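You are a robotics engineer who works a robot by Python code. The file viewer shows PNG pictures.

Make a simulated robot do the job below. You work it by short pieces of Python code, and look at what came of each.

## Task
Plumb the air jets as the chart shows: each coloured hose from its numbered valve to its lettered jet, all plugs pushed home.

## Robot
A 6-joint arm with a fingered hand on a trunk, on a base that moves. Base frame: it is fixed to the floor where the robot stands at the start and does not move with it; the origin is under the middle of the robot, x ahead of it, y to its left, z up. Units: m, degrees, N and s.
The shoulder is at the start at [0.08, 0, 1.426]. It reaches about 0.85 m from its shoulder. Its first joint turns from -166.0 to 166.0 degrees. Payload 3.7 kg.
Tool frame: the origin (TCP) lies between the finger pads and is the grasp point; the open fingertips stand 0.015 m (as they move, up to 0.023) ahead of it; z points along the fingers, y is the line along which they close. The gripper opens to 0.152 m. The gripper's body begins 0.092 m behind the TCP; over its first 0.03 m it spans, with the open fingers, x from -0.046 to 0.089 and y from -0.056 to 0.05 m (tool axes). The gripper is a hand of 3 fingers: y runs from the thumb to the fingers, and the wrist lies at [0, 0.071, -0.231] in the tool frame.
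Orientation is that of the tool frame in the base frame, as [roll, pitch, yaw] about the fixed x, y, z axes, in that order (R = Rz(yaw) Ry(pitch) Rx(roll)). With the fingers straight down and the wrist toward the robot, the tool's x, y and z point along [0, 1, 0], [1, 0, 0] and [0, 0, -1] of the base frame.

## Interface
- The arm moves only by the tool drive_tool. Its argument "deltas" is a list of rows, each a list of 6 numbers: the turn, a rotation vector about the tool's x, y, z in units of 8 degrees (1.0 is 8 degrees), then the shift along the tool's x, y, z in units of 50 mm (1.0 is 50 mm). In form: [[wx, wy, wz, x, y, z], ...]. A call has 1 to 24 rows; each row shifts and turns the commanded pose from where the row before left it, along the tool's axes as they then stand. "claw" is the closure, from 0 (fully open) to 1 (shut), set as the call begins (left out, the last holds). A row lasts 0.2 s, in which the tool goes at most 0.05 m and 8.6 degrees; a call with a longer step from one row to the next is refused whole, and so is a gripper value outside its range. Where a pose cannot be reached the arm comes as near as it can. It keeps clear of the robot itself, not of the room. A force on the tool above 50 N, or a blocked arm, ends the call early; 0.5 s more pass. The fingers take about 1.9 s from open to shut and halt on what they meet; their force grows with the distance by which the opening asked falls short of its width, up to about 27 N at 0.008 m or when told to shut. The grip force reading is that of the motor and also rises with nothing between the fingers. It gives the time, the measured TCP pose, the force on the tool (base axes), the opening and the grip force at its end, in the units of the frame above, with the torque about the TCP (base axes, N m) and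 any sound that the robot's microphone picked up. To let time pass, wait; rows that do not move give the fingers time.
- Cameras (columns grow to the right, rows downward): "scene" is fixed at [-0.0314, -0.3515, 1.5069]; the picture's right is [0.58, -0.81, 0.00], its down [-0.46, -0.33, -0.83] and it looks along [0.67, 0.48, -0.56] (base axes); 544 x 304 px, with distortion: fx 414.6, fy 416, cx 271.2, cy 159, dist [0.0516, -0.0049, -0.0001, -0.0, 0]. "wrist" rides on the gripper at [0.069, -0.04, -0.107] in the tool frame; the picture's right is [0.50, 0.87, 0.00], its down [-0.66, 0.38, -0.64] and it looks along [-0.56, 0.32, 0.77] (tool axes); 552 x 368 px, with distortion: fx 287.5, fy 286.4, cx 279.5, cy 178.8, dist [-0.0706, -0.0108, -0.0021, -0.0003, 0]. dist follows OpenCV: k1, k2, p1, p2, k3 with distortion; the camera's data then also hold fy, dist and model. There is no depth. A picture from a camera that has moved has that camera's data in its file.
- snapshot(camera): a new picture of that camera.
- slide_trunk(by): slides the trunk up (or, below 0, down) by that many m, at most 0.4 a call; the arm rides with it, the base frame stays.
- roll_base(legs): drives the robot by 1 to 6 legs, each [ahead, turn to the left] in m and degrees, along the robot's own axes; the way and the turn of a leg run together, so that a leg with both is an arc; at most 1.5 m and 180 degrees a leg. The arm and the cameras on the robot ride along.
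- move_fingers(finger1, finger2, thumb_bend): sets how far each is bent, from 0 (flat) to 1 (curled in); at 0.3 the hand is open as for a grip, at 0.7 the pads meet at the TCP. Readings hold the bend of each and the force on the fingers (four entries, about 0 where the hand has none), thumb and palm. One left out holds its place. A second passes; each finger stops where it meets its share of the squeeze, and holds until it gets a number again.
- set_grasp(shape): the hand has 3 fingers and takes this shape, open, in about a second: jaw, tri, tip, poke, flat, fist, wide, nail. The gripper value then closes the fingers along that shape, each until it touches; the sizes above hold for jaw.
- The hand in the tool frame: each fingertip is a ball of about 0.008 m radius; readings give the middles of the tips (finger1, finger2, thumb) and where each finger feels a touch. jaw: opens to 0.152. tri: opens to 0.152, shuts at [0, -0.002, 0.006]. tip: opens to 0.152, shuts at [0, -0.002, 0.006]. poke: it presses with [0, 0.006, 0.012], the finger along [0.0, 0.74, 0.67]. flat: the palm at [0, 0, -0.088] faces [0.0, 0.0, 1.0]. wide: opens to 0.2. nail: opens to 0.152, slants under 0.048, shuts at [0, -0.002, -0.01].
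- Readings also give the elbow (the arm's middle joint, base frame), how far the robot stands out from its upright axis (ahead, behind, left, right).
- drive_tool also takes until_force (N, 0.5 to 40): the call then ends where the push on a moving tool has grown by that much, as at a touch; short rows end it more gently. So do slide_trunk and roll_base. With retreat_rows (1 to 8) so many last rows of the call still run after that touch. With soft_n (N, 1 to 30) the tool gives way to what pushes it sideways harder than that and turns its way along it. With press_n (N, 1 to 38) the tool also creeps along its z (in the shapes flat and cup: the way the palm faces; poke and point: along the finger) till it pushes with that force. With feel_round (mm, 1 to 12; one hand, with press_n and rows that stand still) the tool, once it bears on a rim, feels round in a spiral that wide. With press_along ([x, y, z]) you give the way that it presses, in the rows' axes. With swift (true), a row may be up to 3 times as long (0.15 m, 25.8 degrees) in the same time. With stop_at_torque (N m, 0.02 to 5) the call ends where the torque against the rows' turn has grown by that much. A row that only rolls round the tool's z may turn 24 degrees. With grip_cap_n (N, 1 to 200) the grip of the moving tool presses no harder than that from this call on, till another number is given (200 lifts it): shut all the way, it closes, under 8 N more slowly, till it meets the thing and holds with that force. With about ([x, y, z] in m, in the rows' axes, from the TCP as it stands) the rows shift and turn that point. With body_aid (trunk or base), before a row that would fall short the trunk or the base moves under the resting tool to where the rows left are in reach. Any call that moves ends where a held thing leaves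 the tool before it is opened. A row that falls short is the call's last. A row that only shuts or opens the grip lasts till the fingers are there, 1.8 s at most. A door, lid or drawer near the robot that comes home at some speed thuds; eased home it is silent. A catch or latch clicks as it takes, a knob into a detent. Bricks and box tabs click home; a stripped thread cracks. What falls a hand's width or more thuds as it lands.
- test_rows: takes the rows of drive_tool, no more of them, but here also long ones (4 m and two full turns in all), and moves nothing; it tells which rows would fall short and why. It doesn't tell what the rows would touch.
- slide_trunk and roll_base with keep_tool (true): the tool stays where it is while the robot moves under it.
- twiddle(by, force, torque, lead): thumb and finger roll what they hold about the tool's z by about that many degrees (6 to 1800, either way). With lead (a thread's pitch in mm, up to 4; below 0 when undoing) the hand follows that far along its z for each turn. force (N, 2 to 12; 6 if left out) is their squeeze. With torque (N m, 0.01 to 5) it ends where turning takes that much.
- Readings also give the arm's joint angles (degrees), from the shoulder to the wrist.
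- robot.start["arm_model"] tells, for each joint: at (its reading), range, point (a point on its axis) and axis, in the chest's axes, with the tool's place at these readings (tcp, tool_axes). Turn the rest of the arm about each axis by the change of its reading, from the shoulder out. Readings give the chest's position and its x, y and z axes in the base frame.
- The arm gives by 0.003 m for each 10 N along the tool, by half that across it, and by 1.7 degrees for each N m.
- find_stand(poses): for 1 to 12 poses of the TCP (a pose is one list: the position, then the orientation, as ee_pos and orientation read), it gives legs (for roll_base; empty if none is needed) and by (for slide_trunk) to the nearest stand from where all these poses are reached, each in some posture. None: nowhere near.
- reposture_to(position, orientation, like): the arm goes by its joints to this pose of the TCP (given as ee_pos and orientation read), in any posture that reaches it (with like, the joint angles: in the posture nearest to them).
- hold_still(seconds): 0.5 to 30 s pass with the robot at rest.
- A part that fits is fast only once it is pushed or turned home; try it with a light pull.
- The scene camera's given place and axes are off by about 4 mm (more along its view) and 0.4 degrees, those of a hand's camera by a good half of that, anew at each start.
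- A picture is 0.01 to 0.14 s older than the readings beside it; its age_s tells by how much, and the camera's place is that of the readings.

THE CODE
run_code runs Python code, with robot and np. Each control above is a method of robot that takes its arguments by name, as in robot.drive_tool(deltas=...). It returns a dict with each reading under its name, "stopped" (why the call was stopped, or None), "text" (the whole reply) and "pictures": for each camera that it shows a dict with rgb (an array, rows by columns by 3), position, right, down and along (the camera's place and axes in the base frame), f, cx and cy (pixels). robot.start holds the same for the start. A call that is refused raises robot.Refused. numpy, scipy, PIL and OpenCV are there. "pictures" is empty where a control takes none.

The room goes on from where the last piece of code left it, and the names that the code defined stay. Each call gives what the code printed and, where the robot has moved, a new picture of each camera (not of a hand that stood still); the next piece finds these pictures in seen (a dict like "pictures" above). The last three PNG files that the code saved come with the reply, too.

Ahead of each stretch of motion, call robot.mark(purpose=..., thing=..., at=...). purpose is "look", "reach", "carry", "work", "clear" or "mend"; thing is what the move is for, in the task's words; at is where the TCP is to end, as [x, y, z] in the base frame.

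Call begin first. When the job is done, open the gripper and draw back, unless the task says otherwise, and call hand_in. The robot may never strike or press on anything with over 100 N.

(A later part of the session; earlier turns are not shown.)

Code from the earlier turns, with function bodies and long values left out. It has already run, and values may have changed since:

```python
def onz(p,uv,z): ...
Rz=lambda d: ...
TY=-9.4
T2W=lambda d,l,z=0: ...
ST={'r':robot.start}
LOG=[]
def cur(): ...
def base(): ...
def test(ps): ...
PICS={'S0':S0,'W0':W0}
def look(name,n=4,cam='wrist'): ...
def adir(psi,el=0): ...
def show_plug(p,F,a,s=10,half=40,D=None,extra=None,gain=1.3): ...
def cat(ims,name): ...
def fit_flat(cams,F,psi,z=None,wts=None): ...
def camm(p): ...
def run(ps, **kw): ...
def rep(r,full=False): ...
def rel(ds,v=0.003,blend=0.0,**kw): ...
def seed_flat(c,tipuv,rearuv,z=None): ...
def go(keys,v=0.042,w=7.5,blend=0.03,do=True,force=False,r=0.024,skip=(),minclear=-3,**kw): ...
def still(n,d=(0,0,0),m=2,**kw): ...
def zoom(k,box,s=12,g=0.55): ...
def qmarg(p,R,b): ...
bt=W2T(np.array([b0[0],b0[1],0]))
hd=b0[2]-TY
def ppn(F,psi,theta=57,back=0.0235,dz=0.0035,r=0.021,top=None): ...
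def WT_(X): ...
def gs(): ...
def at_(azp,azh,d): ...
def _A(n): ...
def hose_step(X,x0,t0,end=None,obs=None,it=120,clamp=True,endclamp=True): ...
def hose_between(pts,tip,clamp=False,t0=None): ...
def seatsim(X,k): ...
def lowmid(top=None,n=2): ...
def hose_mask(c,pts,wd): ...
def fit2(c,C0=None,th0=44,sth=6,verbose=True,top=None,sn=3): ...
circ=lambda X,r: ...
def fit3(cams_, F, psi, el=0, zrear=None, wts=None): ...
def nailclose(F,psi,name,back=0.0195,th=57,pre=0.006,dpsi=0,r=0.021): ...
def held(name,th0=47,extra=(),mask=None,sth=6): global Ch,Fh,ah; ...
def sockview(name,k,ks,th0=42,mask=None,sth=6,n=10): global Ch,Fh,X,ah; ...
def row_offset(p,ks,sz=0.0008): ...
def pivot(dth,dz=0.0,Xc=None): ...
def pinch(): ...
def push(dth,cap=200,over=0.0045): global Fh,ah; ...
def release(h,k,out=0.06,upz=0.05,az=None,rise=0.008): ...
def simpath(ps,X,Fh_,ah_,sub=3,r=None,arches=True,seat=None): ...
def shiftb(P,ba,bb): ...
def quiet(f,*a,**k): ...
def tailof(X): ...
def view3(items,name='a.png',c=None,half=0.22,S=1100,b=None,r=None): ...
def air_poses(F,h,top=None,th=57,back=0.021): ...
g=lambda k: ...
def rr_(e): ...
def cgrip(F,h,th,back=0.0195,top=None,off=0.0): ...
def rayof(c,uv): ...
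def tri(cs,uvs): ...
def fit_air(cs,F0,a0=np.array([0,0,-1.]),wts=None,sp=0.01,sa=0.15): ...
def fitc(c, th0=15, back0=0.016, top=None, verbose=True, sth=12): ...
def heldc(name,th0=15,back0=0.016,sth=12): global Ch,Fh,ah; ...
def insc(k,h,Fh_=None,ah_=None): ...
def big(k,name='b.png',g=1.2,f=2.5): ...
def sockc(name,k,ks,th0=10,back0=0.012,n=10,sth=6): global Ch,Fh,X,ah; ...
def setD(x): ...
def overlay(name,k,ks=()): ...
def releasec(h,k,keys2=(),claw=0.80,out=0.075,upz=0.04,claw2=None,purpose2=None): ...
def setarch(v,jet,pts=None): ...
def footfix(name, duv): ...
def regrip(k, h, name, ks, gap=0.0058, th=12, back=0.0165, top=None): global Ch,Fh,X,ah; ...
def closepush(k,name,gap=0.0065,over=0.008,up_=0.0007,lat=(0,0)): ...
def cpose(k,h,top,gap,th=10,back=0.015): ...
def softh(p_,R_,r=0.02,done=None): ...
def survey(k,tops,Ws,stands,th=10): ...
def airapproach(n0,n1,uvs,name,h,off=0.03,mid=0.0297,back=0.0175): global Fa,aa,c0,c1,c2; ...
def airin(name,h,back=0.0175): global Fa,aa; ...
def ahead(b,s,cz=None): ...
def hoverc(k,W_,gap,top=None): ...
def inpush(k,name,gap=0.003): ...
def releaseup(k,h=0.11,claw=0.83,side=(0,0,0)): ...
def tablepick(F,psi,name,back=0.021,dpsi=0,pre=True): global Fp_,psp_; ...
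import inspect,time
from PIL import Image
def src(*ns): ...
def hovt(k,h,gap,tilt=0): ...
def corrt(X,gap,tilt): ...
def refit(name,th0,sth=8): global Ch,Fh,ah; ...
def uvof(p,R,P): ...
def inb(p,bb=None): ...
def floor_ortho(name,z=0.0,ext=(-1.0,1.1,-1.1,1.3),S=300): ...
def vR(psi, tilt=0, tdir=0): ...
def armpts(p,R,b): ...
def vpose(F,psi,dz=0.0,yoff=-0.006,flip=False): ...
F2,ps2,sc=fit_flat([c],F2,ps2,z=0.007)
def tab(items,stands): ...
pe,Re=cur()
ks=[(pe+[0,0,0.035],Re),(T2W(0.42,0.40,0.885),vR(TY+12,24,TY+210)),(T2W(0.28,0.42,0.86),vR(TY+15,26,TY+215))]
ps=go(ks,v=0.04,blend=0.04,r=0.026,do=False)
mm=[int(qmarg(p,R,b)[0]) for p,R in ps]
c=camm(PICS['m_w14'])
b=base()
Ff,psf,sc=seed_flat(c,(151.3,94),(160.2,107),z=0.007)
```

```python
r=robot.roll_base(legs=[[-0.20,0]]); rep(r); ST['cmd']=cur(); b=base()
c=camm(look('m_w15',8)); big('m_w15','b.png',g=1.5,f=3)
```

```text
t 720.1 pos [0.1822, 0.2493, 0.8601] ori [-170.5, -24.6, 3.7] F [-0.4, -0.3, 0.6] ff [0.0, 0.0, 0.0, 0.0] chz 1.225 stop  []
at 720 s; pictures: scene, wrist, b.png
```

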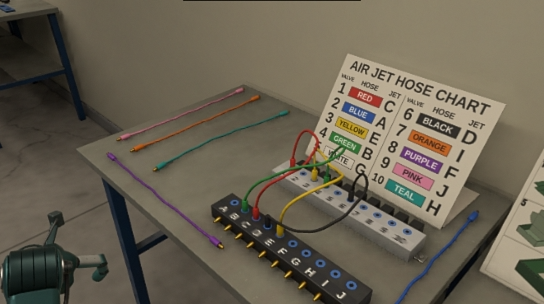

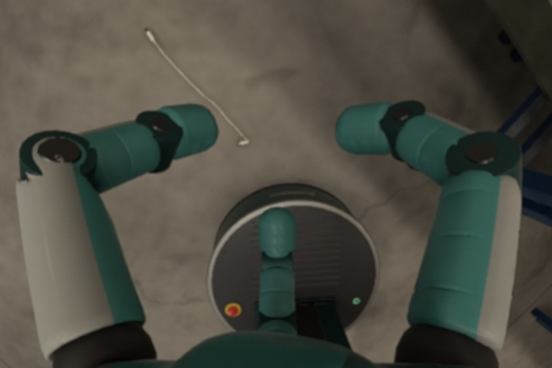

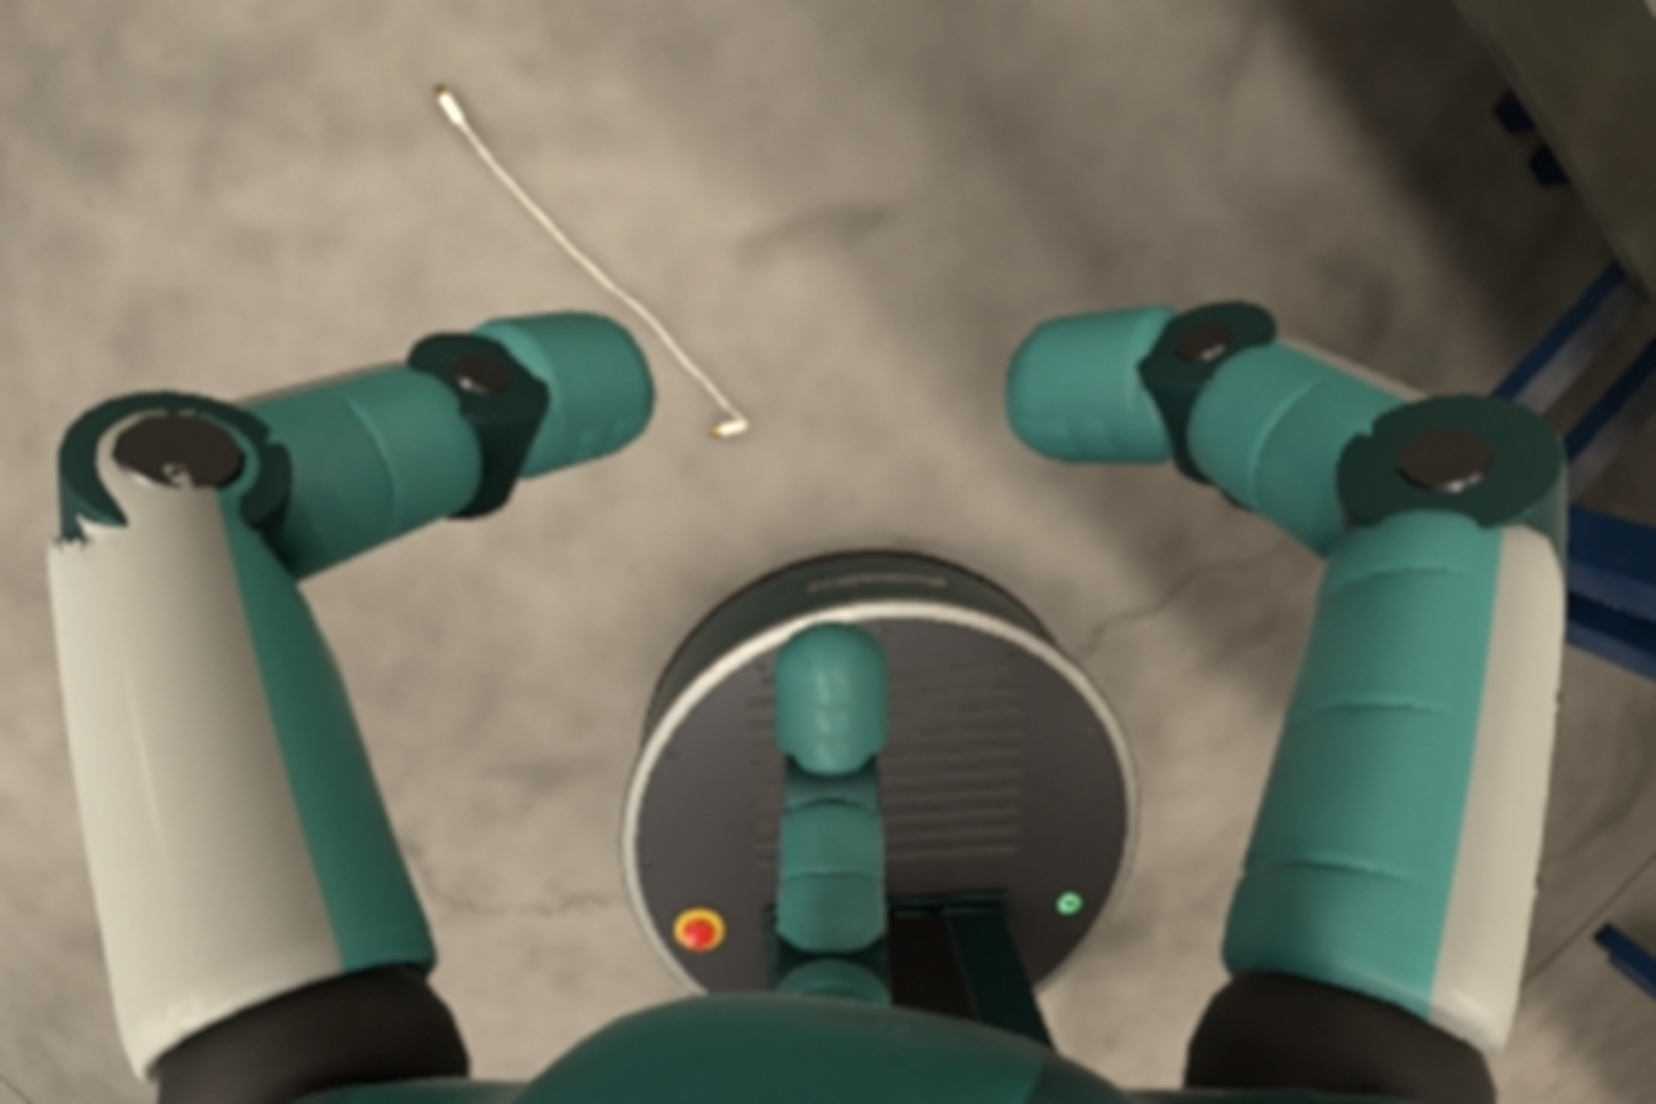

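```python
Ff,psf,sc=seed_flat(c,(236.8,144.3),(248.6,141.3),z=0.007); print(np.round(WT_(Ff),3),psf-b[2],sc,inb(Ff))
p=onz(c,(235,128),0.005); print(inb(p))
for fl in (False,True):
  for cz in (0.66,0.685):
    p_,R_=vpose(Ff,psf,flip=fl); bb=ahead(b,0,cz); m,q=qmarg(p_-[0,0,0.008],R_,bb); print(fl,cz,round(m),None if q is None else (np.round(q),inb(armpts(p_,R_,bb)[2],bb)),np.round(qmarg(p_+[0,0,0.06],R_,bb)[1]))
print(LOG[-1]['joint angles'])
```

```text
[0.026 0.257 0.007] 105.16407121799315 1.2289662067253966 [0.398 0.162 0.007]
[0.45  0.175 0.005]
False 0.66 -99 None [ -23.   25.   56.    6. -121.   10.]
False 0.685 -99 None [ -23.   27.   47.    6. -114.    9.]
True 0.66 12 (array([ -28.,   -0.,   77.,  -13.,  -38., -160.]), array([0.106, 0.014, 0.318])) [ -28.   -3.   95.  -10.  -53. -164.]
True 0.685 15 (array([ -28.,    2.,   69.,  -15.,  -32., -157.]), array([0.115, 0.019, 0.344])) [ -28.   -2.   89.  -11.  -48. -163.]
[-10.5, 7.1, 0.0, 129.2, 22.2, -86.3, 130.0]
at 720 s; pictures: none, as the robot has not moved
```

```python
CZF=0.675
p_,R_=vpose(Ff,psf,flip=True); pH=p_+[0,0,0.06+b[3]-CZF]
robot.mark(purpose='mend',thing='white hose, plug on the floor',at=[float(x) for x in p_])
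pe,Re=cur(); az0=np.degrees(np.arctan2(Re[1,0],Re[0,0])); az1=psf+180; print(az0,az1)
ks=[]
for u,tl in ((0.2,26),(0.4,26),(0.6,22),(0.8,12)):
    ks.append((pe+(pH-pe)*min(u*1.5,1),vR(az0+((az1-az0)%360)*u,tl,b[2]+200)))
ks.append((pH,R_))
ps=go(ks,v=0.04,w=8.2,blend=0.01,r=0.028,do=False); print([int(qmarg(p,R,b)[0]) for p,R in ps]); print([int(qmarg(p,R,b)[1][5]) for p,R in ps if qmarg(p,R,b)[1] is not None]); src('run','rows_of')
```

```text
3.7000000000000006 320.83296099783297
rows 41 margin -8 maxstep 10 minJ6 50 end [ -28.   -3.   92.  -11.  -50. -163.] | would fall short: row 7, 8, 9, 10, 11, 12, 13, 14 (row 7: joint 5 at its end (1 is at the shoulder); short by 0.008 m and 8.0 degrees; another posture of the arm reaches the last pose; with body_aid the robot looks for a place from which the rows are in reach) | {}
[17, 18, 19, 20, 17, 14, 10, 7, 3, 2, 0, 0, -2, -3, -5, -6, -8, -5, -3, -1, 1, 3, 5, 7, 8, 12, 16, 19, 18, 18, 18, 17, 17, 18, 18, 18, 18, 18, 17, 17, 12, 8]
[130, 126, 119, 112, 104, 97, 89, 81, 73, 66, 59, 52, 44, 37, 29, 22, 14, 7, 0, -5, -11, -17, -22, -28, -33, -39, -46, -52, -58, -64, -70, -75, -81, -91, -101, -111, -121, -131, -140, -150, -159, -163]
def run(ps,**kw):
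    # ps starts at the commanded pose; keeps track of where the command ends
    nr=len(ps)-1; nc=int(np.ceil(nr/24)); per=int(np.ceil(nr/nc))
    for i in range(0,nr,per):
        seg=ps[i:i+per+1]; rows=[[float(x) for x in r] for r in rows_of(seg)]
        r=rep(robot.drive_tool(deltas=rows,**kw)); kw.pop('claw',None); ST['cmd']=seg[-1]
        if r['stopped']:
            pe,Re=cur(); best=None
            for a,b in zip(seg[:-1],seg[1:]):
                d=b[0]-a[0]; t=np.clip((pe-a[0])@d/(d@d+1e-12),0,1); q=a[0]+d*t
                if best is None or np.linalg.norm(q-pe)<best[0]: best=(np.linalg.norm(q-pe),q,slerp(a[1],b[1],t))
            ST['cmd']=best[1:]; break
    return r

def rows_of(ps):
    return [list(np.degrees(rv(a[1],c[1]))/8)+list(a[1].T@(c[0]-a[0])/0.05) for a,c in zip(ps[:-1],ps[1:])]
at 720 s; pictures: scene, wrist
```

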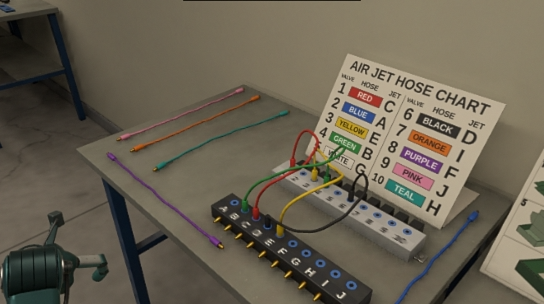

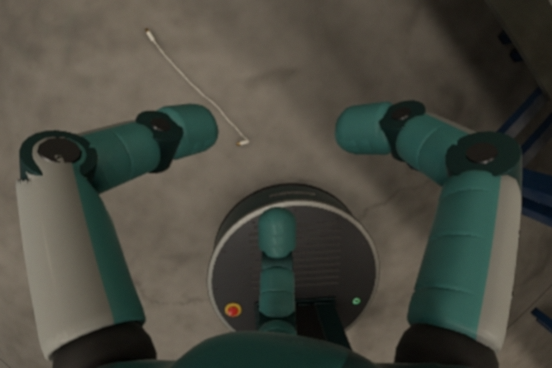

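```python
ks=[]
for u,tl,w_ in ((0.15,28,0.45),(0.35,32,0.9),(0.55,26,1),(0.78,13,1)):
    ks.append((pe+(pH-pe)*w_+adir(b[2]+20)*0.03*(tl>20),vR(az0+((az1-az0)%360)*u,tl,b[2]+200)))
ks.append((pH,R_))
ps=go(ks,v=0.04,w=8.3,blend=0.01,r=0.028,do=False); mm=[int(qmarg(p,R,b)[0]) for p,R in ps]; print(mm)
if min(mm)>5:
    run(ps,claw=0.79)
    r=robot.slide_trunk(by=-0.28); r=robot.slide_trunk(by=CZF+0.004-r['chest position'][2] if 'chest position' in r else -0.266); rep(r); ST['cmd']=cur()
    c=camm(look('m_w16',8)); Ff,psf,sc=fit_flat([c],Ff,psf,z=0.007); print(Ff,psf,sc)
    cat([show_plug(c,Ff,adir(psf),s=5,half=55,gain=1.4)],'a.png'); big('m_w16','b.png',g=1.5)
```

```text
rows 40 margin 9 maxstep 11 minJ6 50 end [ -28.   -3.   92.  -11.  -50. -163.] | every row is in reach | {}
[17, 19, 22, 22, 22, 22, 22, 21, 20, 20, 19, 19, 18, 18, 17, 17, 16, 16, 15, 15, 14, 14, 15, 17, 20, 20, 20, 19, 19, 18, 18, 18, 18, 19, 19, 19, 18, 18, 17, 11, 8]
t 724.5 pos [0.0921, 0.2617, 0.6172] ori [152.9, 9.4, 165.0] F [-0.6, -0.1, 0.6] ff [0.0, 0.0, 0.1, 0.1] chz 1.2246 stop  []
t 729.0 pos [0.0738, 0.2367, 0.6117] ori [179.9, -0.3, -39.1] F [-0.1, 0.2, 0.2] ff [0.0, 0.1, 0.0, 0.1] chz 1.2246 stop  []
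t 736.5 pos [0.074, 0.2369, 0.0647] ori [179.9, -0.2, -39.1] F [-1.0, -0.2, -0.1] ff [0.1, 0.0, 0.0, 0.0] chz 0.6805 stop  []
[0.0718 0.2452 0.007 ] 138.9278147559188 1.6009330247675506
at 737 s; pictures: scene, wrist, a.png, b.png
```

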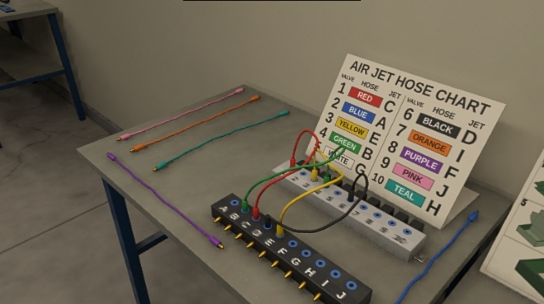

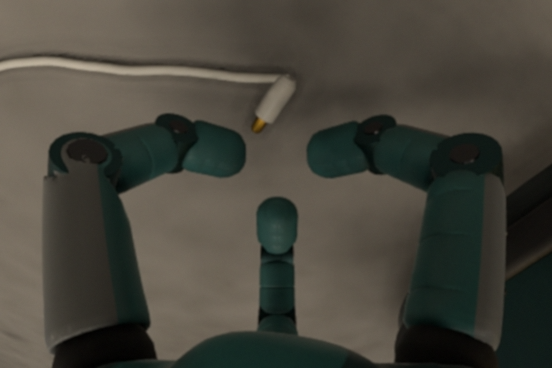

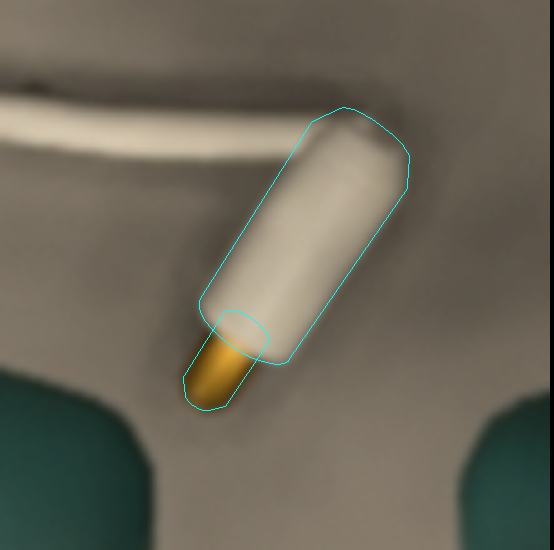

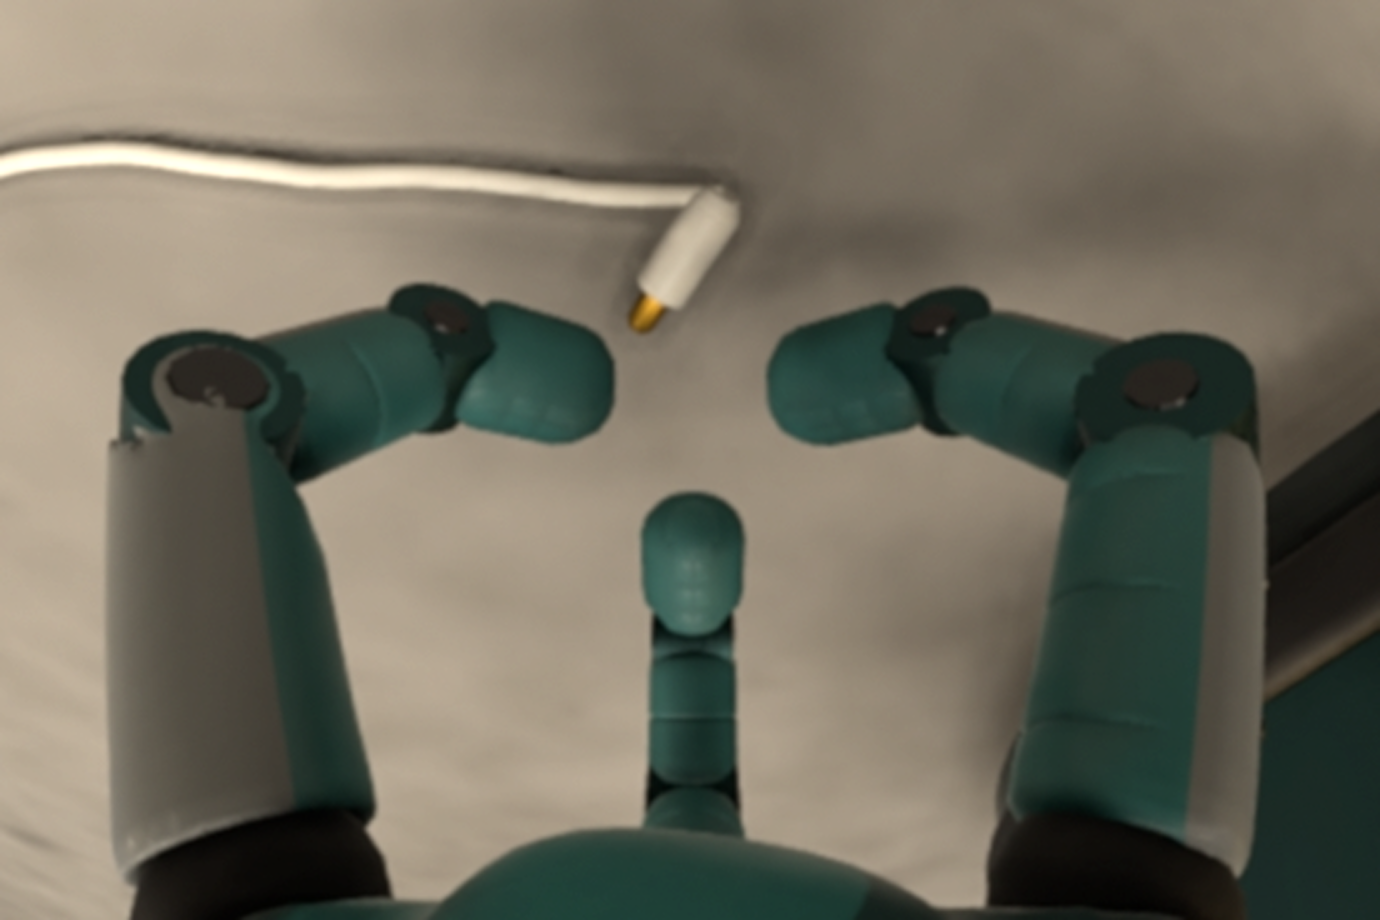

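```python
p_,R_=vpose(Ff+adir(psf)*0.0015,psf,flip=True,yoff=-0.0075)
for uv in [(275,78.5),(250,78),(220,74),(190,72)]: print(np.round(R_.T@(onz(c,uv,0.003)-p_)*1e3,1))
p_=p_+(ST['cmd'][0]-cur()[0])*[1,1,0]; print(qmarg(p_-[0,0,0.008],R_,base()))
go([(p_+[0,0,0.012],R_)],v=0.025,r=0.028)
c=camm(look('m_w17',6)); F2,ps2,sc=fit_flat([c],Ff,psf,z=0.007); pe,Re=cur(); print(F2,ps2,sc,np.round(Re.T@(F2-adir(ps2)*0.012-pe)*1e3,1))
cat([show_plug(c,F2,adir(ps2),s=5,half=65,gain=1.6)],'a.png')
```

```text
[ 12.9 -13.5  -1. ]
[  5.3 -26.4  -1. ]
[ -1.9 -42.8  -1. ]
[-10.1 -58.6  -1. ]
(np.float64(16.717818503129962), array([ -27.4375,    0.5349,   71.2807,  -16.4216,  -33.7852, -155.2822]))
rows 4 margin 9 maxstep 5 minJ6 39 end [ -27.   -1.   78.  -15.  -39. -158.] | would fall short: row 2, 3, 4 (row 2: the arm would meet the robot's body; short by 0.012 m and 0.0 degrees; the last pose is in reach with the trunk moved by 0.1 m; with body_aid the robot looks for a place from which the rows are in reach) | {}
Traceback (most recent call last):
  File "code391", line 4, in <module>
    go([(p_+[0,0,0.012],R_)],v=0.025,r=0.028)
    ~~^^^^^^^^^^^^^^^^^^^^^^^^^^^^^^^^^^^^^^^
  File "code69", line 34, in go
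    if not force and (not t.startswith('every') or any(x[0]<minclear for x in cl.values())): raise RuntimeError('path not safe')
                                                                                             ^^^^^^^^^^^^^^^^^^^^^^^^^^^^^^^^^^^
RuntimeError: path not safe
at 737 s; pictures: scene, wrist
```

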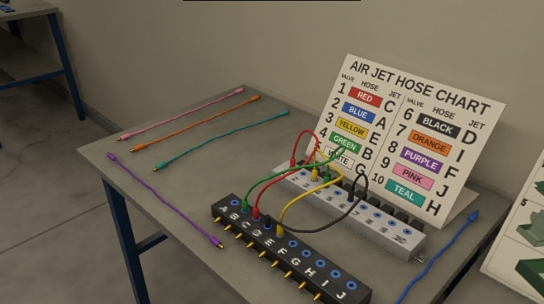

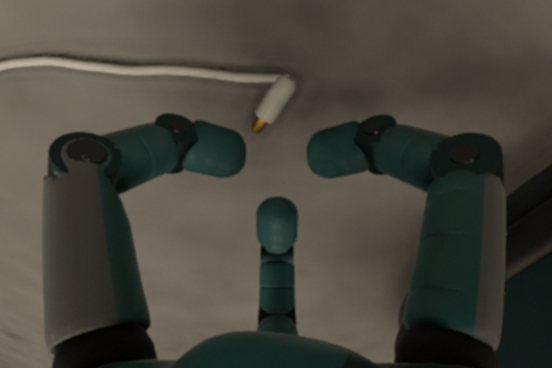

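```python
r=robot.roll_base(legs=[[-0.07,0]],keep_tool=True); rep(r); ST['cmd']=cur(); print(r['joint angles'] if 'joint angles' in r else '')
c=camm(look('m_w17',6)); Ff,psf,sc=fit_flat([c],Ff,psf,z=0.007); print(Ff,psf,sc)
p_,R_=vpose(Ff+adir(psf)*0.0025,psf,flip=True,yoff=-0.0075); Pc=Ff-adir(psf)*0.012; Q=Rz(4); p_=Pc+Q@(p_-Pc); R_=Q@R_
print(qmarg(p_-[0,0,0.008],R_,base()))
go([(p_+[0,0,0.012],R_)],v=0.025,r=0.028)
c=camm(look('m_w18',6)); F2,ps2,sc=fit_flat([c],Ff,psf,z=0.007); pe,Re=cur(); print(F2,ps2,sc,np.round(Re.T@(F2-adir(ps2)*0.012-pe)*1e3,1))
cat([show_plug(c,F2,adir(ps2),s=5,half=65,gain=1.6)],'a.png')
```

```text
t 738.6 pos [0.0723, 0.2374, 0.065] ori [179.9, -0.2, -39.0] F [-0.6, -0.5, -0.5] ff [0.1, 0.0, 0.0, 0.1] chz 0.6797 stop  []
[-22.5, 8.3, 0.0, 77.8, -6.5, -46.5, -170.1]
[0.0702 0.2454 0.007 ] 138.8562902252018 1.6171590072422644
(np.float64(0.7504253590684016), array([ -21.5621,   12.8562,   55.2355,   -6.0389,  -28.318 , -171.2496]))
rows 4 margin -0 maxstep 5 minJ6 34 end [ -22.   11.   63.   -5.  -34. -172.] | would fall short: row 4 (row 4: the arm would meet the robot's body; short by 0.003 m and 0.0 degrees; the last pose is in reach with the trunk moved by 0.05 m; with body_aid the robot looks for a place from which the rows are in reach) | {}
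Traceback (most recent call last):
  File "code392", line 5, in <module>
    go([(p_+[0,0,0.012],R_)],v=0.025,r=0.028)
    ~~^^^^^^^^^^^^^^^^^^^^^^^^^^^^^^^^^^^^^^^
  File "code69", line 34, in go
    if not force and (not t.startswith('every') or any(x[0]<minclear for x in cl.values())): raise RuntimeError('path not safe')
                                                                                             ^^^^^^^^^^^^^^^^^^^^^^^^^^^^^^^^^^^
RuntimeError: path not safe
at 739 s; pictures: scene, wrist
```

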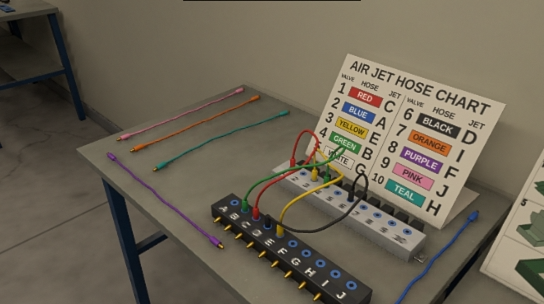

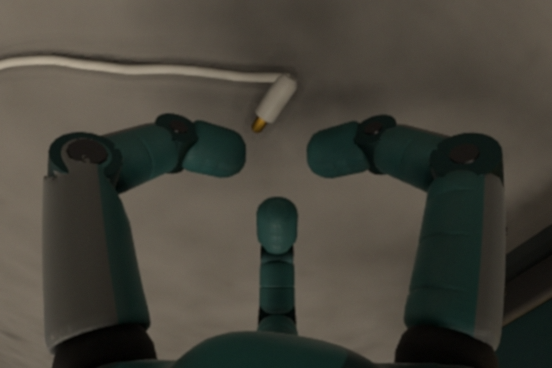

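```python
b=base(); p_,R_=vpose(Ff+adir(psf)*0.003,psf,flip=True,yoff=-0.0075)
for cz in (0.68,0.70,0.715,0.725,0.735):
    bb=ahead(b,0,cz); m,q=qmarg(p_-[0,0,0.008],R_,bb)
    if q is not None: A=armpts(p_-[0,0,0.008],R_,bb); print(cz,round(m),np.round(q),inb(A[2],bb),inb(A[3],bb),inb(A[4],bb))
A=armpts(p_+[0,0,0.015],R_,b); print(inb(A[2]),inb(A[3]),inb(A[4]))
```

```text
0.68 10 [ -23.   13.   55.  -13.  -29. -162.] [0.183 0.043 0.356] [0.242 0.067 0.292] [0.395 0.131 0.225]
0.7 14 [ -23.   16.   45.  -16.  -22. -158.] [0.199 0.049 0.382] [0.251 0.071 0.311] [0.395 0.131 0.225]
0.715 21 [ -23.   20.   34.  -23.  -16. -151.] [0.217 0.057 0.406] [0.261 0.075 0.329] [0.395 0.131 0.225]
0.725 10 [ -23.   25.   22.  -40.   -9. -133.] [0.241 0.066 0.429] [0.275 0.081 0.346] [0.395 0.131 0.225]
[0.17  0.037 0.351] [0.236 0.065 0.295] [0.395 0.131 0.248]
at 739 s; pictures: none, as the robot has not moved
```

```python
r=robot.slide_trunk(by=0.031,keep_tool=True); rep(r); ST['cmd']=cur()
c=camm(look('m_w17',6)); Ff,psf,sc=fit_flat([c],Ff,psf,z=0.007)
p_,R_=vpose(Ff+adir(psf)*0.0025,psf,flip=True,yoff=-0.0075); Pc=Ff-adir(psf)*0.012; Q=Rz(2); p_=Pc+Q@(p_-Pc); R_=Q@R_
print(test([ST['cmd'],(p_+[0,0,0.03],R_),(p_-[0,0,0.007],R_)]))
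go([(p_+[0,0,0.012],R_)],v=0.025,r=0.028)
c=camm(look('m_w18',6)); F2,ps2,sc=fit_flat([c],Ff,psf,z=0.007); pe,Re=cur(); print(F2,ps2,sc,np.round(Re.T@(F2-adir(ps2)*0.012-pe)*1e3,1))
cat([show_plug(c,F2,adir(ps2),s=5,half=65,gain=1.6)],'a.png')
```

```text
t 739.7 pos [0.0726, 0.2379, 0.0631] ori [179.9, -0.2, -39.1] F [-0.5, 0.0, 0.3] ff [0.0, 0.1, 0.1, 0.0] chz 0.7095 stop  []
every row is in reach
fingertips at the last pose, as now bent (base frame): [[0.081, 0.211, 0.006], [0.049, 0.238, 0.006], [0.088, 0.253, 0.006]]
rows 2 margin 5 maxstep 10 minJ6 26 end [ -22.   14.   52.  -10.  -26. -166.] | every row is in reach | {}
t 740.7 pos [0.0741, 0.2325, 0.0161] ori [179.9, -0.2, -39.1] F [-0.2, -0.4, -0.1] ff [0.0, 0.0, 0.1, 0.0] chz 0.7095 stop  []
[0.072  0.2461 0.007 ] 138.61232588548674 1.437156368276746 [ 1.8 -8.8  9.1]
at 741 s; pictures: scene, wrist, a.png
```

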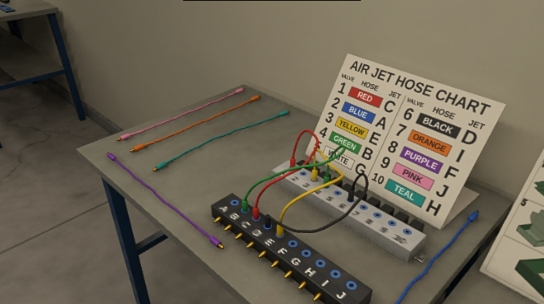

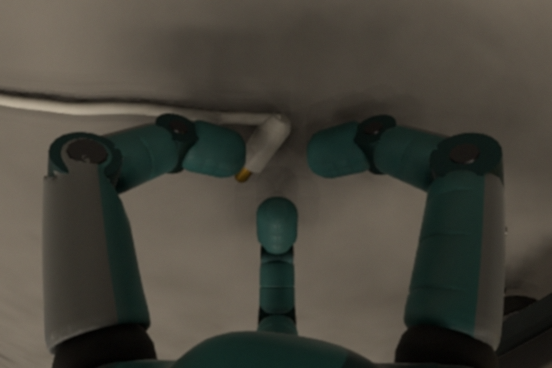

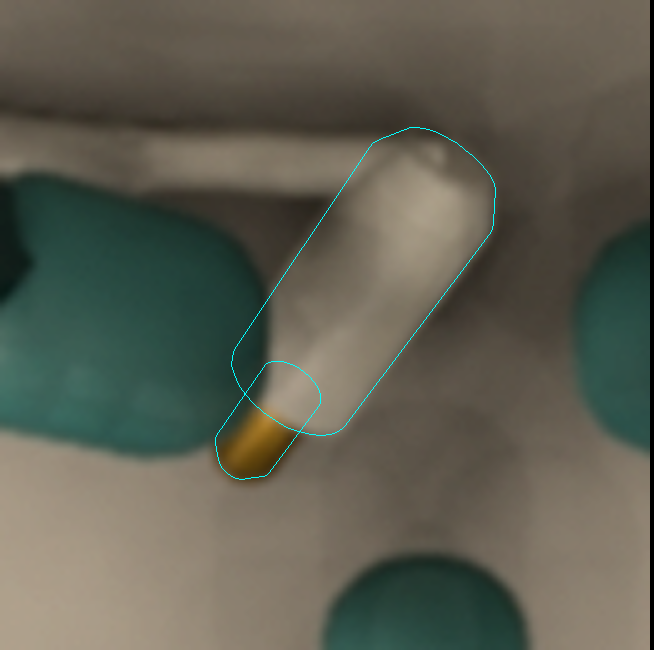

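```python
pe,Re=cur(); d=Re@np.array([-0.0005,-0.001,0])
r=rel([d+[0,0,-0.004],d+[0,0,-0.022]],v=0.004,until_force=2.5); gs()
c=camm(look('m_w19',8)); F2,ps2,sc=fit_flat([c],F2,ps2,z=0.007); pe,Re=cur(); print(F2,ps2,sc,np.round(Re.T@(F2-adir(ps2)*0.012-pe)*1e3,1))
cat([show_plug(c,F2,adir(ps2),s=5,half=65,gain=1.8)],'a.png')
```

```text
t 742.5 pos [0.0727, 0.2354, 0.0011] ori [-179.8, 0.1, -38.9] F [0.8, -0.1, 2.7] ff [0.1, 0.0, 0.0, 0.0] chz 0.7117 stop stopped in row 6: the force on the tool changed by as much a []
[0.1, 0.0, 0.0] [[21.0, 11.9, -9.9], [-20.8, 12.3, -9.7], [0.5, -23.7, -9.6]] []
[0.0699 0.2481 0.007 ] 135.3117997111536 1.4952901042581612 [ 1.8 -7.  -5.9]
at 743 s; pictures: scene, wrist, a.png
```

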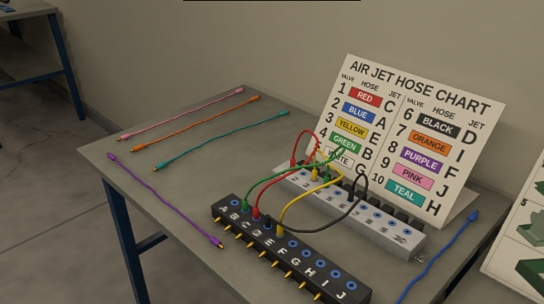

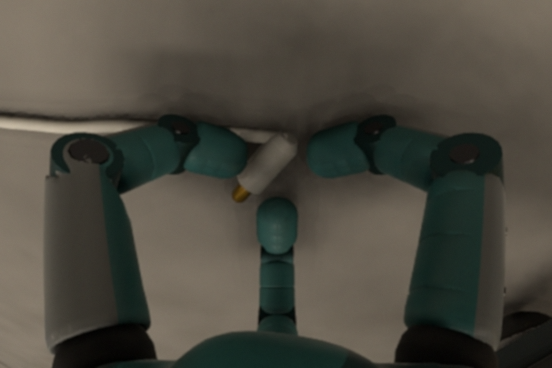

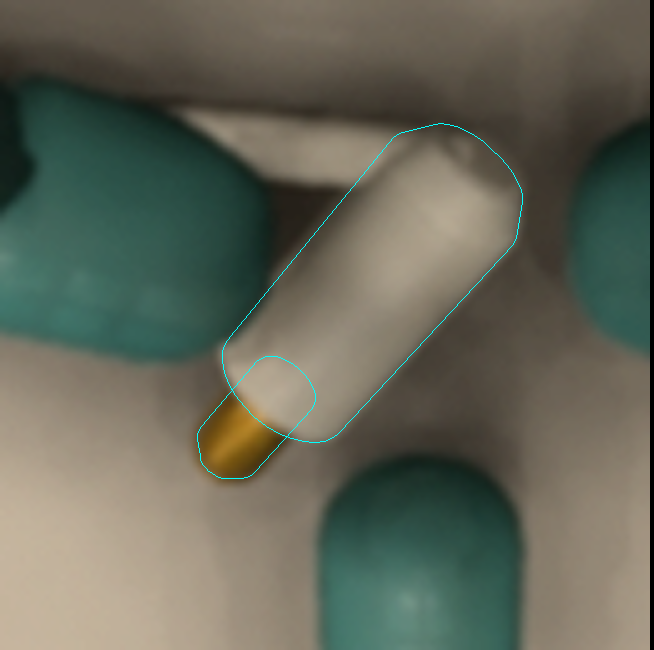

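```python
still(8,(0,0,-0.0015),m=5,claw=1.0,grip_cap_n=9); gs()
c=camm(look('m_w20',8)); F2,ps2,sc=fit_flat([c],F2,ps2,z=0.007); pe,Re=cur(); print(F2,ps2,sc,np.round(Re.T@(F2-adir(ps2)*0.012-pe)*1e3,1))
cat([show_plug(c,F2,adir(ps2),s=5,half=65,gain=1.9)],'a.png')
```

```text
t 744.9 pos [0.0719, 0.2349, -0.0008] ori [-179.9, 0.0, -38.9] F [-1.0, -1.2, 2.7] ff [7.2, 5.2, 10.1, 0.0] chz 0.7117 stop  ['mean force: [-1.06, -0.93, 3.39]']
[7.2, 5.2, 10.1] [[10.5, 4.9, -11.0], [-10.5, 6.0, -10.6], [-0.4, -19.5, -10.8]] [[9.0, -0.9, -7.9], [-8.6, -0.2, -9.8], [-0.2, -13.8, -9.6]]
[0.069  0.2455 0.007 ] 141.23538381982223 1.6151798979290994 [ 3.1 -6.5 -7.8]
at 745 s; pictures: scene, wrist, a.png
```

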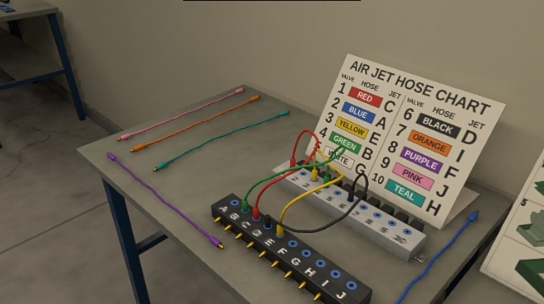

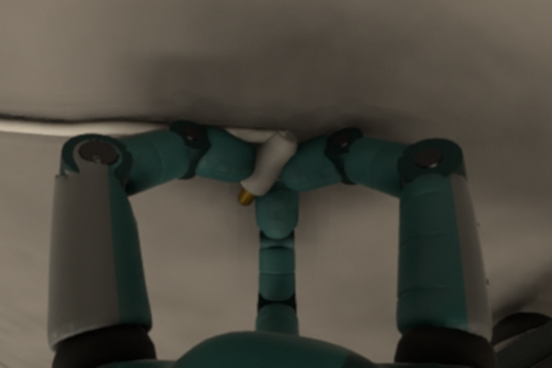

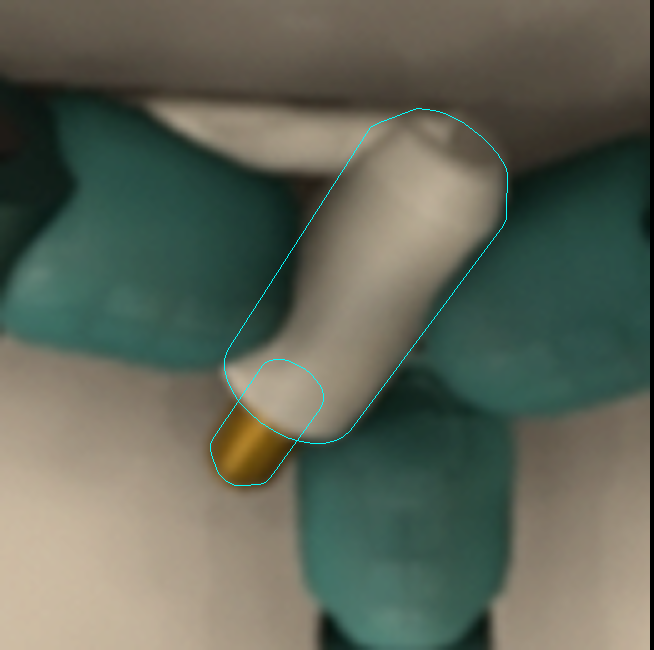

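```python
robot.mark(purpose='mend',thing='white hose, back onto the table with one plug hanging',at=[float(x) for x in T2W(0.715,0.42,0.85)])
rel([(0,0,0.016)],v=0.005,claw=1.0,grip_cap_n=14); gs()
if min(LOG[-1]['finger forces'][i] for i in (0,1,4))>3:
    r=robot.slide_trunk(by=0.30); r=robot.slide_trunk(by=0.30); rep(r); ST['cmd']=cur(); gs()
items=[]
for xa in (-100,-135,-170):
  for tl in (12,25): items.append(('lay x%d t%d'%(xa,tl),(T2W(0.715,0.42,0.85),vR(TY+xa,tl,TY+215))))
for h in (150,180,200): items.append(('air h%d'%h,cgrip(T2W(0.29,0.40,0.75),h,33,0.0175)[:2]))
tab(items,[(-0.28,1.31),(-0.2,1.31),(-0.15,1.31),(-0.1,1.31),(-0.28,1.42),(-0.2,1.42),(-0.1,1.42)])
```

```text
t 746.1 pos [0.0715, 0.2344, 0.0147] ori [-179.9, 0.1, -38.9] F [-0.4, 1.0, 0.1] ff [10.6, 10.4, 19.2, 0.0] chz 0.7117 stop  []
[10.6, 10.4, 19.2] [[7.8, 5.2, -10.9], [-9.1, 4.2, -11.0], [0.1, -19.5, -10.0]] [[6.0, -1.8, -6.6], [-6.8, -0.8, -10.3], [-0.6, -14.9, -9.9]]
t 754.5 pos [0.0723, 0.2349, 0.6125] ori [180.0, -0.1, -39.1] F [-0.1, 0.4, -1.6] ff [10.4, 10.8, 19.3, 0.0] chz 1.3115 stop  []
[10.4, 10.8, 19.3] [[7.8, 5.2, -10.9], [-8.3, 4.2, -10.8], [0.1, -20.2, -8.7]] [[5.6, -2.6, -5.7], [-7.5, -1.0, -9.6], [0.7, -14.7, -10.5]]
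                          s-0.28 z1.31   s-0.20 z1.31   s-0.15 z1.31   s-0.10 z1.31   s-0.28 z1.42   s-0.20 z1.42   s-0.10 z1.42   
lay x-100 t12             -99            -99             38  -52 -128   36  -60 -136  -99            -99             26  -36 -116  {'table': (7, 'f1')}
lay x-100 t25             -99             28  -36 -109   49  -44 -123   43  -49 -129  -99            -99             39  -28 -104  {'table': (-2, 'f1')}
lay x-135 t12             -99            -99              7  -63  -84   38  -77  -99  -99            -99            -99            {'table': (7, 'f1')}
lay x-135 t25             -99            -99             42  -65  -87   44  -71  -94  -99            -99             30  -51  -72  {'table': (-2, 'f1'), 'valves': (39, 'cam')}
lay x-170 t12             -99            -99            -99             23  -91  -66  -99            -99            -99            {'table': (9, 'f1')}
lay x-170 t25             -99            -99             22  -79  -56   25  -90  -66  -99            -99            -99            {'table': (5, 'f1')}
air h150                   19  -96   96   14 -101  101   13 -102  105   10 -102  110   28  -66   92   29  -76   97   12  -78  107  {'table': (14, 'f1')}
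air h180                   12 -103   65    9 -106   70    9 -106   75    5 -105   80   39  -76   62   22  -81   67    7  -81   78  {'table': (39, 'f1')}
air h200                    9 -106   43    6 -109   48    7 -108   52    1 -106   58   35  -80   41   19  -84   45    3  -83   55  {'table': (22, 'f2')}
at 754 s; pictures: scene, wrist
```

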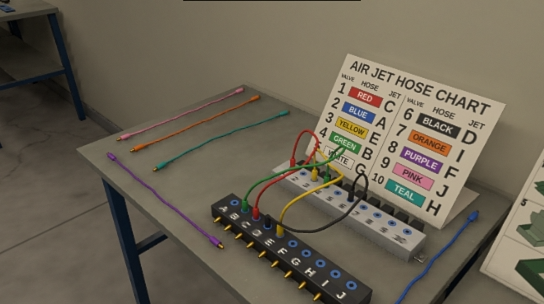

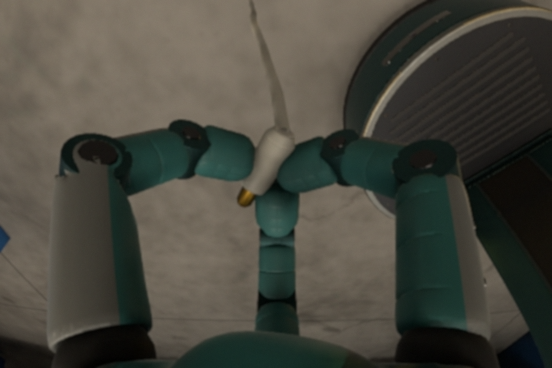

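```python
b=base(); s_now=(WT_(np.array([b[0],b[1],0]))[:2]-bt[:2])@[np.cos(np.radians(hd)),np.sin(np.radians(hd))]; dS=-0.14-s_now; b1=ahead(b,dS); print(s_now,dS)
Pe=shiftb((T2W(0.45,0.45,0.915),vR(TY-125,28,TY+225)),b1,b); print(qmarg(*Pe,b))
pe,Re=cur(); ps=go([Pe],v=0.04,r=0.016,do=False); mm=[int(qmarg(p,R,b)[0]) for p,R in ps]; print(mm)
if min(mm)>3:
    run(ps); gs()
    r=robot.roll_base(legs=[[float(dS),0]]); rep(r); ST['cmd']=cur(); gs(); b=base(); print(b,WT_(cur()[0]))
    R1=vR(TY-135,20,TY+215); R2=vR(TY-138,12,TY+215)
    ps=go([(T2W(0.66,0.425,0.895),R1),(T2W(0.712,0.42,0.862),R2),(T2W(0.715,0.42,0.846),R2)],v=0.03,blend=0.03,r=0.016,do=False); mm=[int(qmarg(p,R,b)[0]) for p,R in ps]; print(mm)
    if min(mm)>3: run(ps); gs()
look('m_w21',4); look('m_s21',cam='scene'); big('m_s21','b.png',g=1.3)
```

```text
-0.5495951022683401 0.40959510226834006
(np.float64(16.4951482180561), array([-12.4556,   6.8048, 121.8161, -46.5248, -98.5049, -97.2021]))
rows 15 margin 11 maxstep 12 minJ6 24 end [-12.   7. 122. -47. -99. -97.] | every row is in reach | {}
[7, 10, 17, 23, 22, 21, 20, 20, 20, 21, 21, 22, 23, 22, 17, 16]
t 761.3 pos [0.1859, 0.1304, 0.9156] ori [-174.9, 27.9, -133.2] F [-0.3, 0.0, -0.8] ff [10.7, 11.6, 20.0, 0.0] chz 1.3114 stop  []
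[10.7, 11.6, 20.0] [[7.8, 5.2, -10.9], [-8.3, 4.2, -10.8], [0.1, -20.2, -8.7]] [[6.2, -2.3, -6.0], [-6.8, -1.5, -9.3], [0.7, -15.2, -8.6]]
t 764.4 pos [0.5176, 0.3735, 0.917] ori [-174.9, 27.7, -132.8] F [-0.3, -0.7, -0.5] ff [11.5, 10.6, 19.9, 0.0] chz 1.3113 stop  []
[11.5, 10.6, 19.9] [[7.6, 3.8, -10.4], [-8.3, 4.2, -10.8], [0.1, -20.2, -8.7]] [[6.1, -2.5, -5.8], [-7.0, -1.0, -10.5], [0.2, -14.9, -9.0]]
(0.115, 0.0862, np.float64(35.98861704610212), 1.3113) [0.4496 0.453  0.917 ]
rows 11 margin 17 maxstep 23 minJ6 68 end [ 14.  54.  28. -42. -68. -85.] | every row is in reach | {'table': (5, 'f1')}
[16, 17, 18, 20, 22, 24, 26, 28, 31, 35, 22, 15]
t 767.3 pos [0.7745, 0.2987, 0.8443] ori [-178.4, 12.0, -147.2] F [0.3, 0.2, 0.0] ff [10.0, 8.0, 16.0, 0.0] chz 1.3113 stop  []
[10.0, 8.0, 16.0] [[8.3, 4.9, -11.5], [-8.3, 4.2, -10.8], [0.1, -20.2, -8.7]] [[6.2, -2.4, -6.7], [-8.3, -1.1, -9.7], [0.0, -14.6, -8.7]]
at 767 s; pictures: scene, wrist, b.png
```

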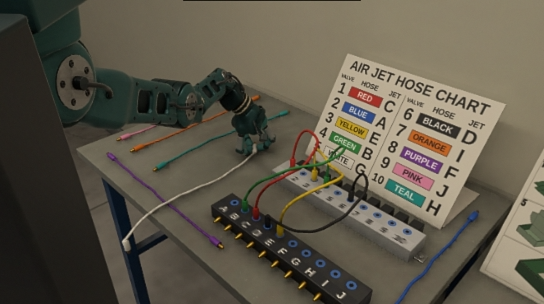

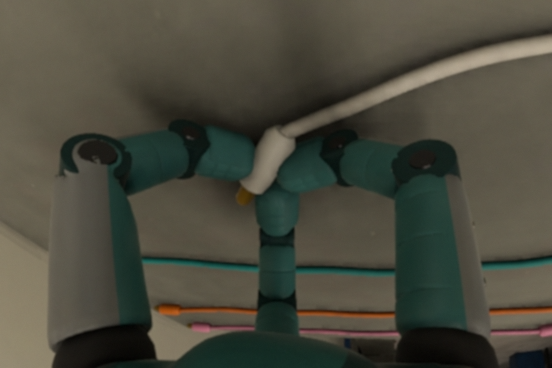

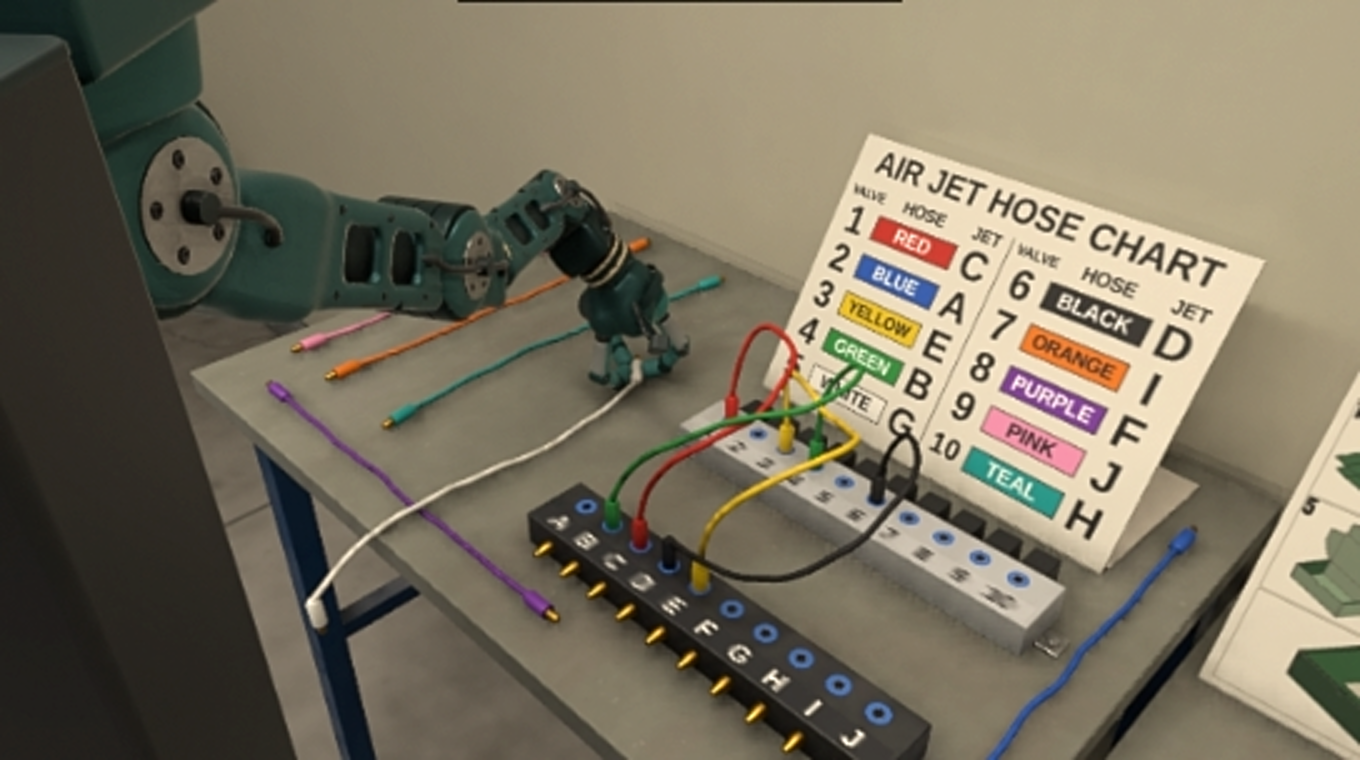

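```python
rel([(0,0,-0.003)],v=0.003); still(5,(0,0,0.002),claw=0.80,grip_cap_n=200); gs()
look('m_s22',n=1,cam='scene'); time.sleep(0.7); look('m_s23',n=2,cam='scene'); look('m_w23',4)
cat([zoom('m_s21',(110,220,150,260),10,1),zoom('m_s22',(110,220,150,260),10,1),zoom('m_s23',(110,220,150,260),10,1)],'a.png')
```

```text
t 768.6 pos [0.7738, 0.2981, 0.8421] ori [-178.4, 12.0, -147.2] F [0.9, -0.2, 2.3] ff [9.9, 6.5, 15.8, 0.0] chz 1.3114 stop  []
t 770.1 pos [0.773, 0.2978, 0.8441] ori [-178.4, 11.9, -147.2] F [-0.2, 0.7, -0.3] ff [0.0, 0.0, 0.0, 0.1] chz 1.3116 stop  ['mean force: [-0.38, -0.09, -0.21]']
[0.0, 0.0, 0.0] [[16.9, 9.4, -12.2], [-15.3, 9.0, -12.8], [0.2, -27.2, -10.8]] []
at 771 s; pictures: scene, wrist, a.png
```

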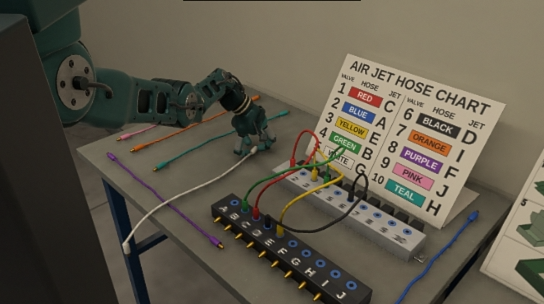

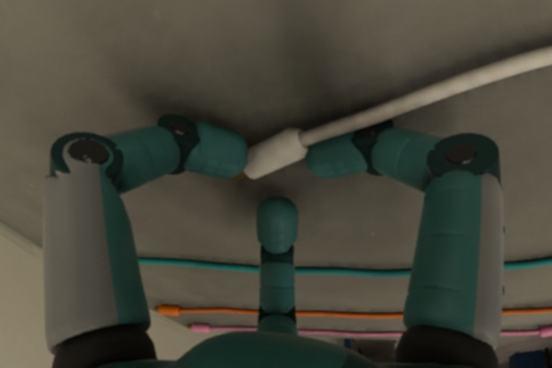

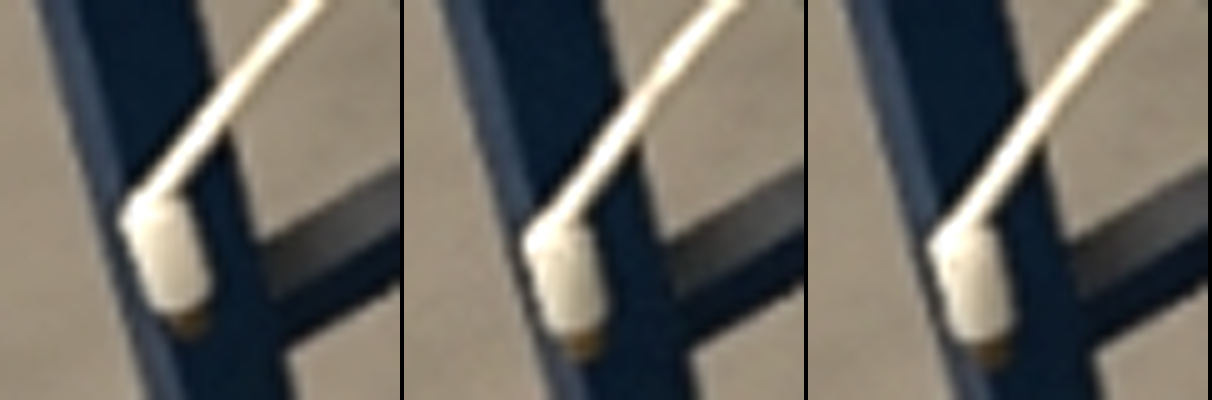

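```python
look('m_s24',n=4,cam='scene'); look('m_w24',4)
cat([zoom('m_w23',(230,110,330,200),6,1),zoom('m_w24',(230,110,330,200),6,1),zoom('m_s24',(110,220,150,260),10,1)],'a.png')
```

```text
at 771 s; pictures: a.png
```

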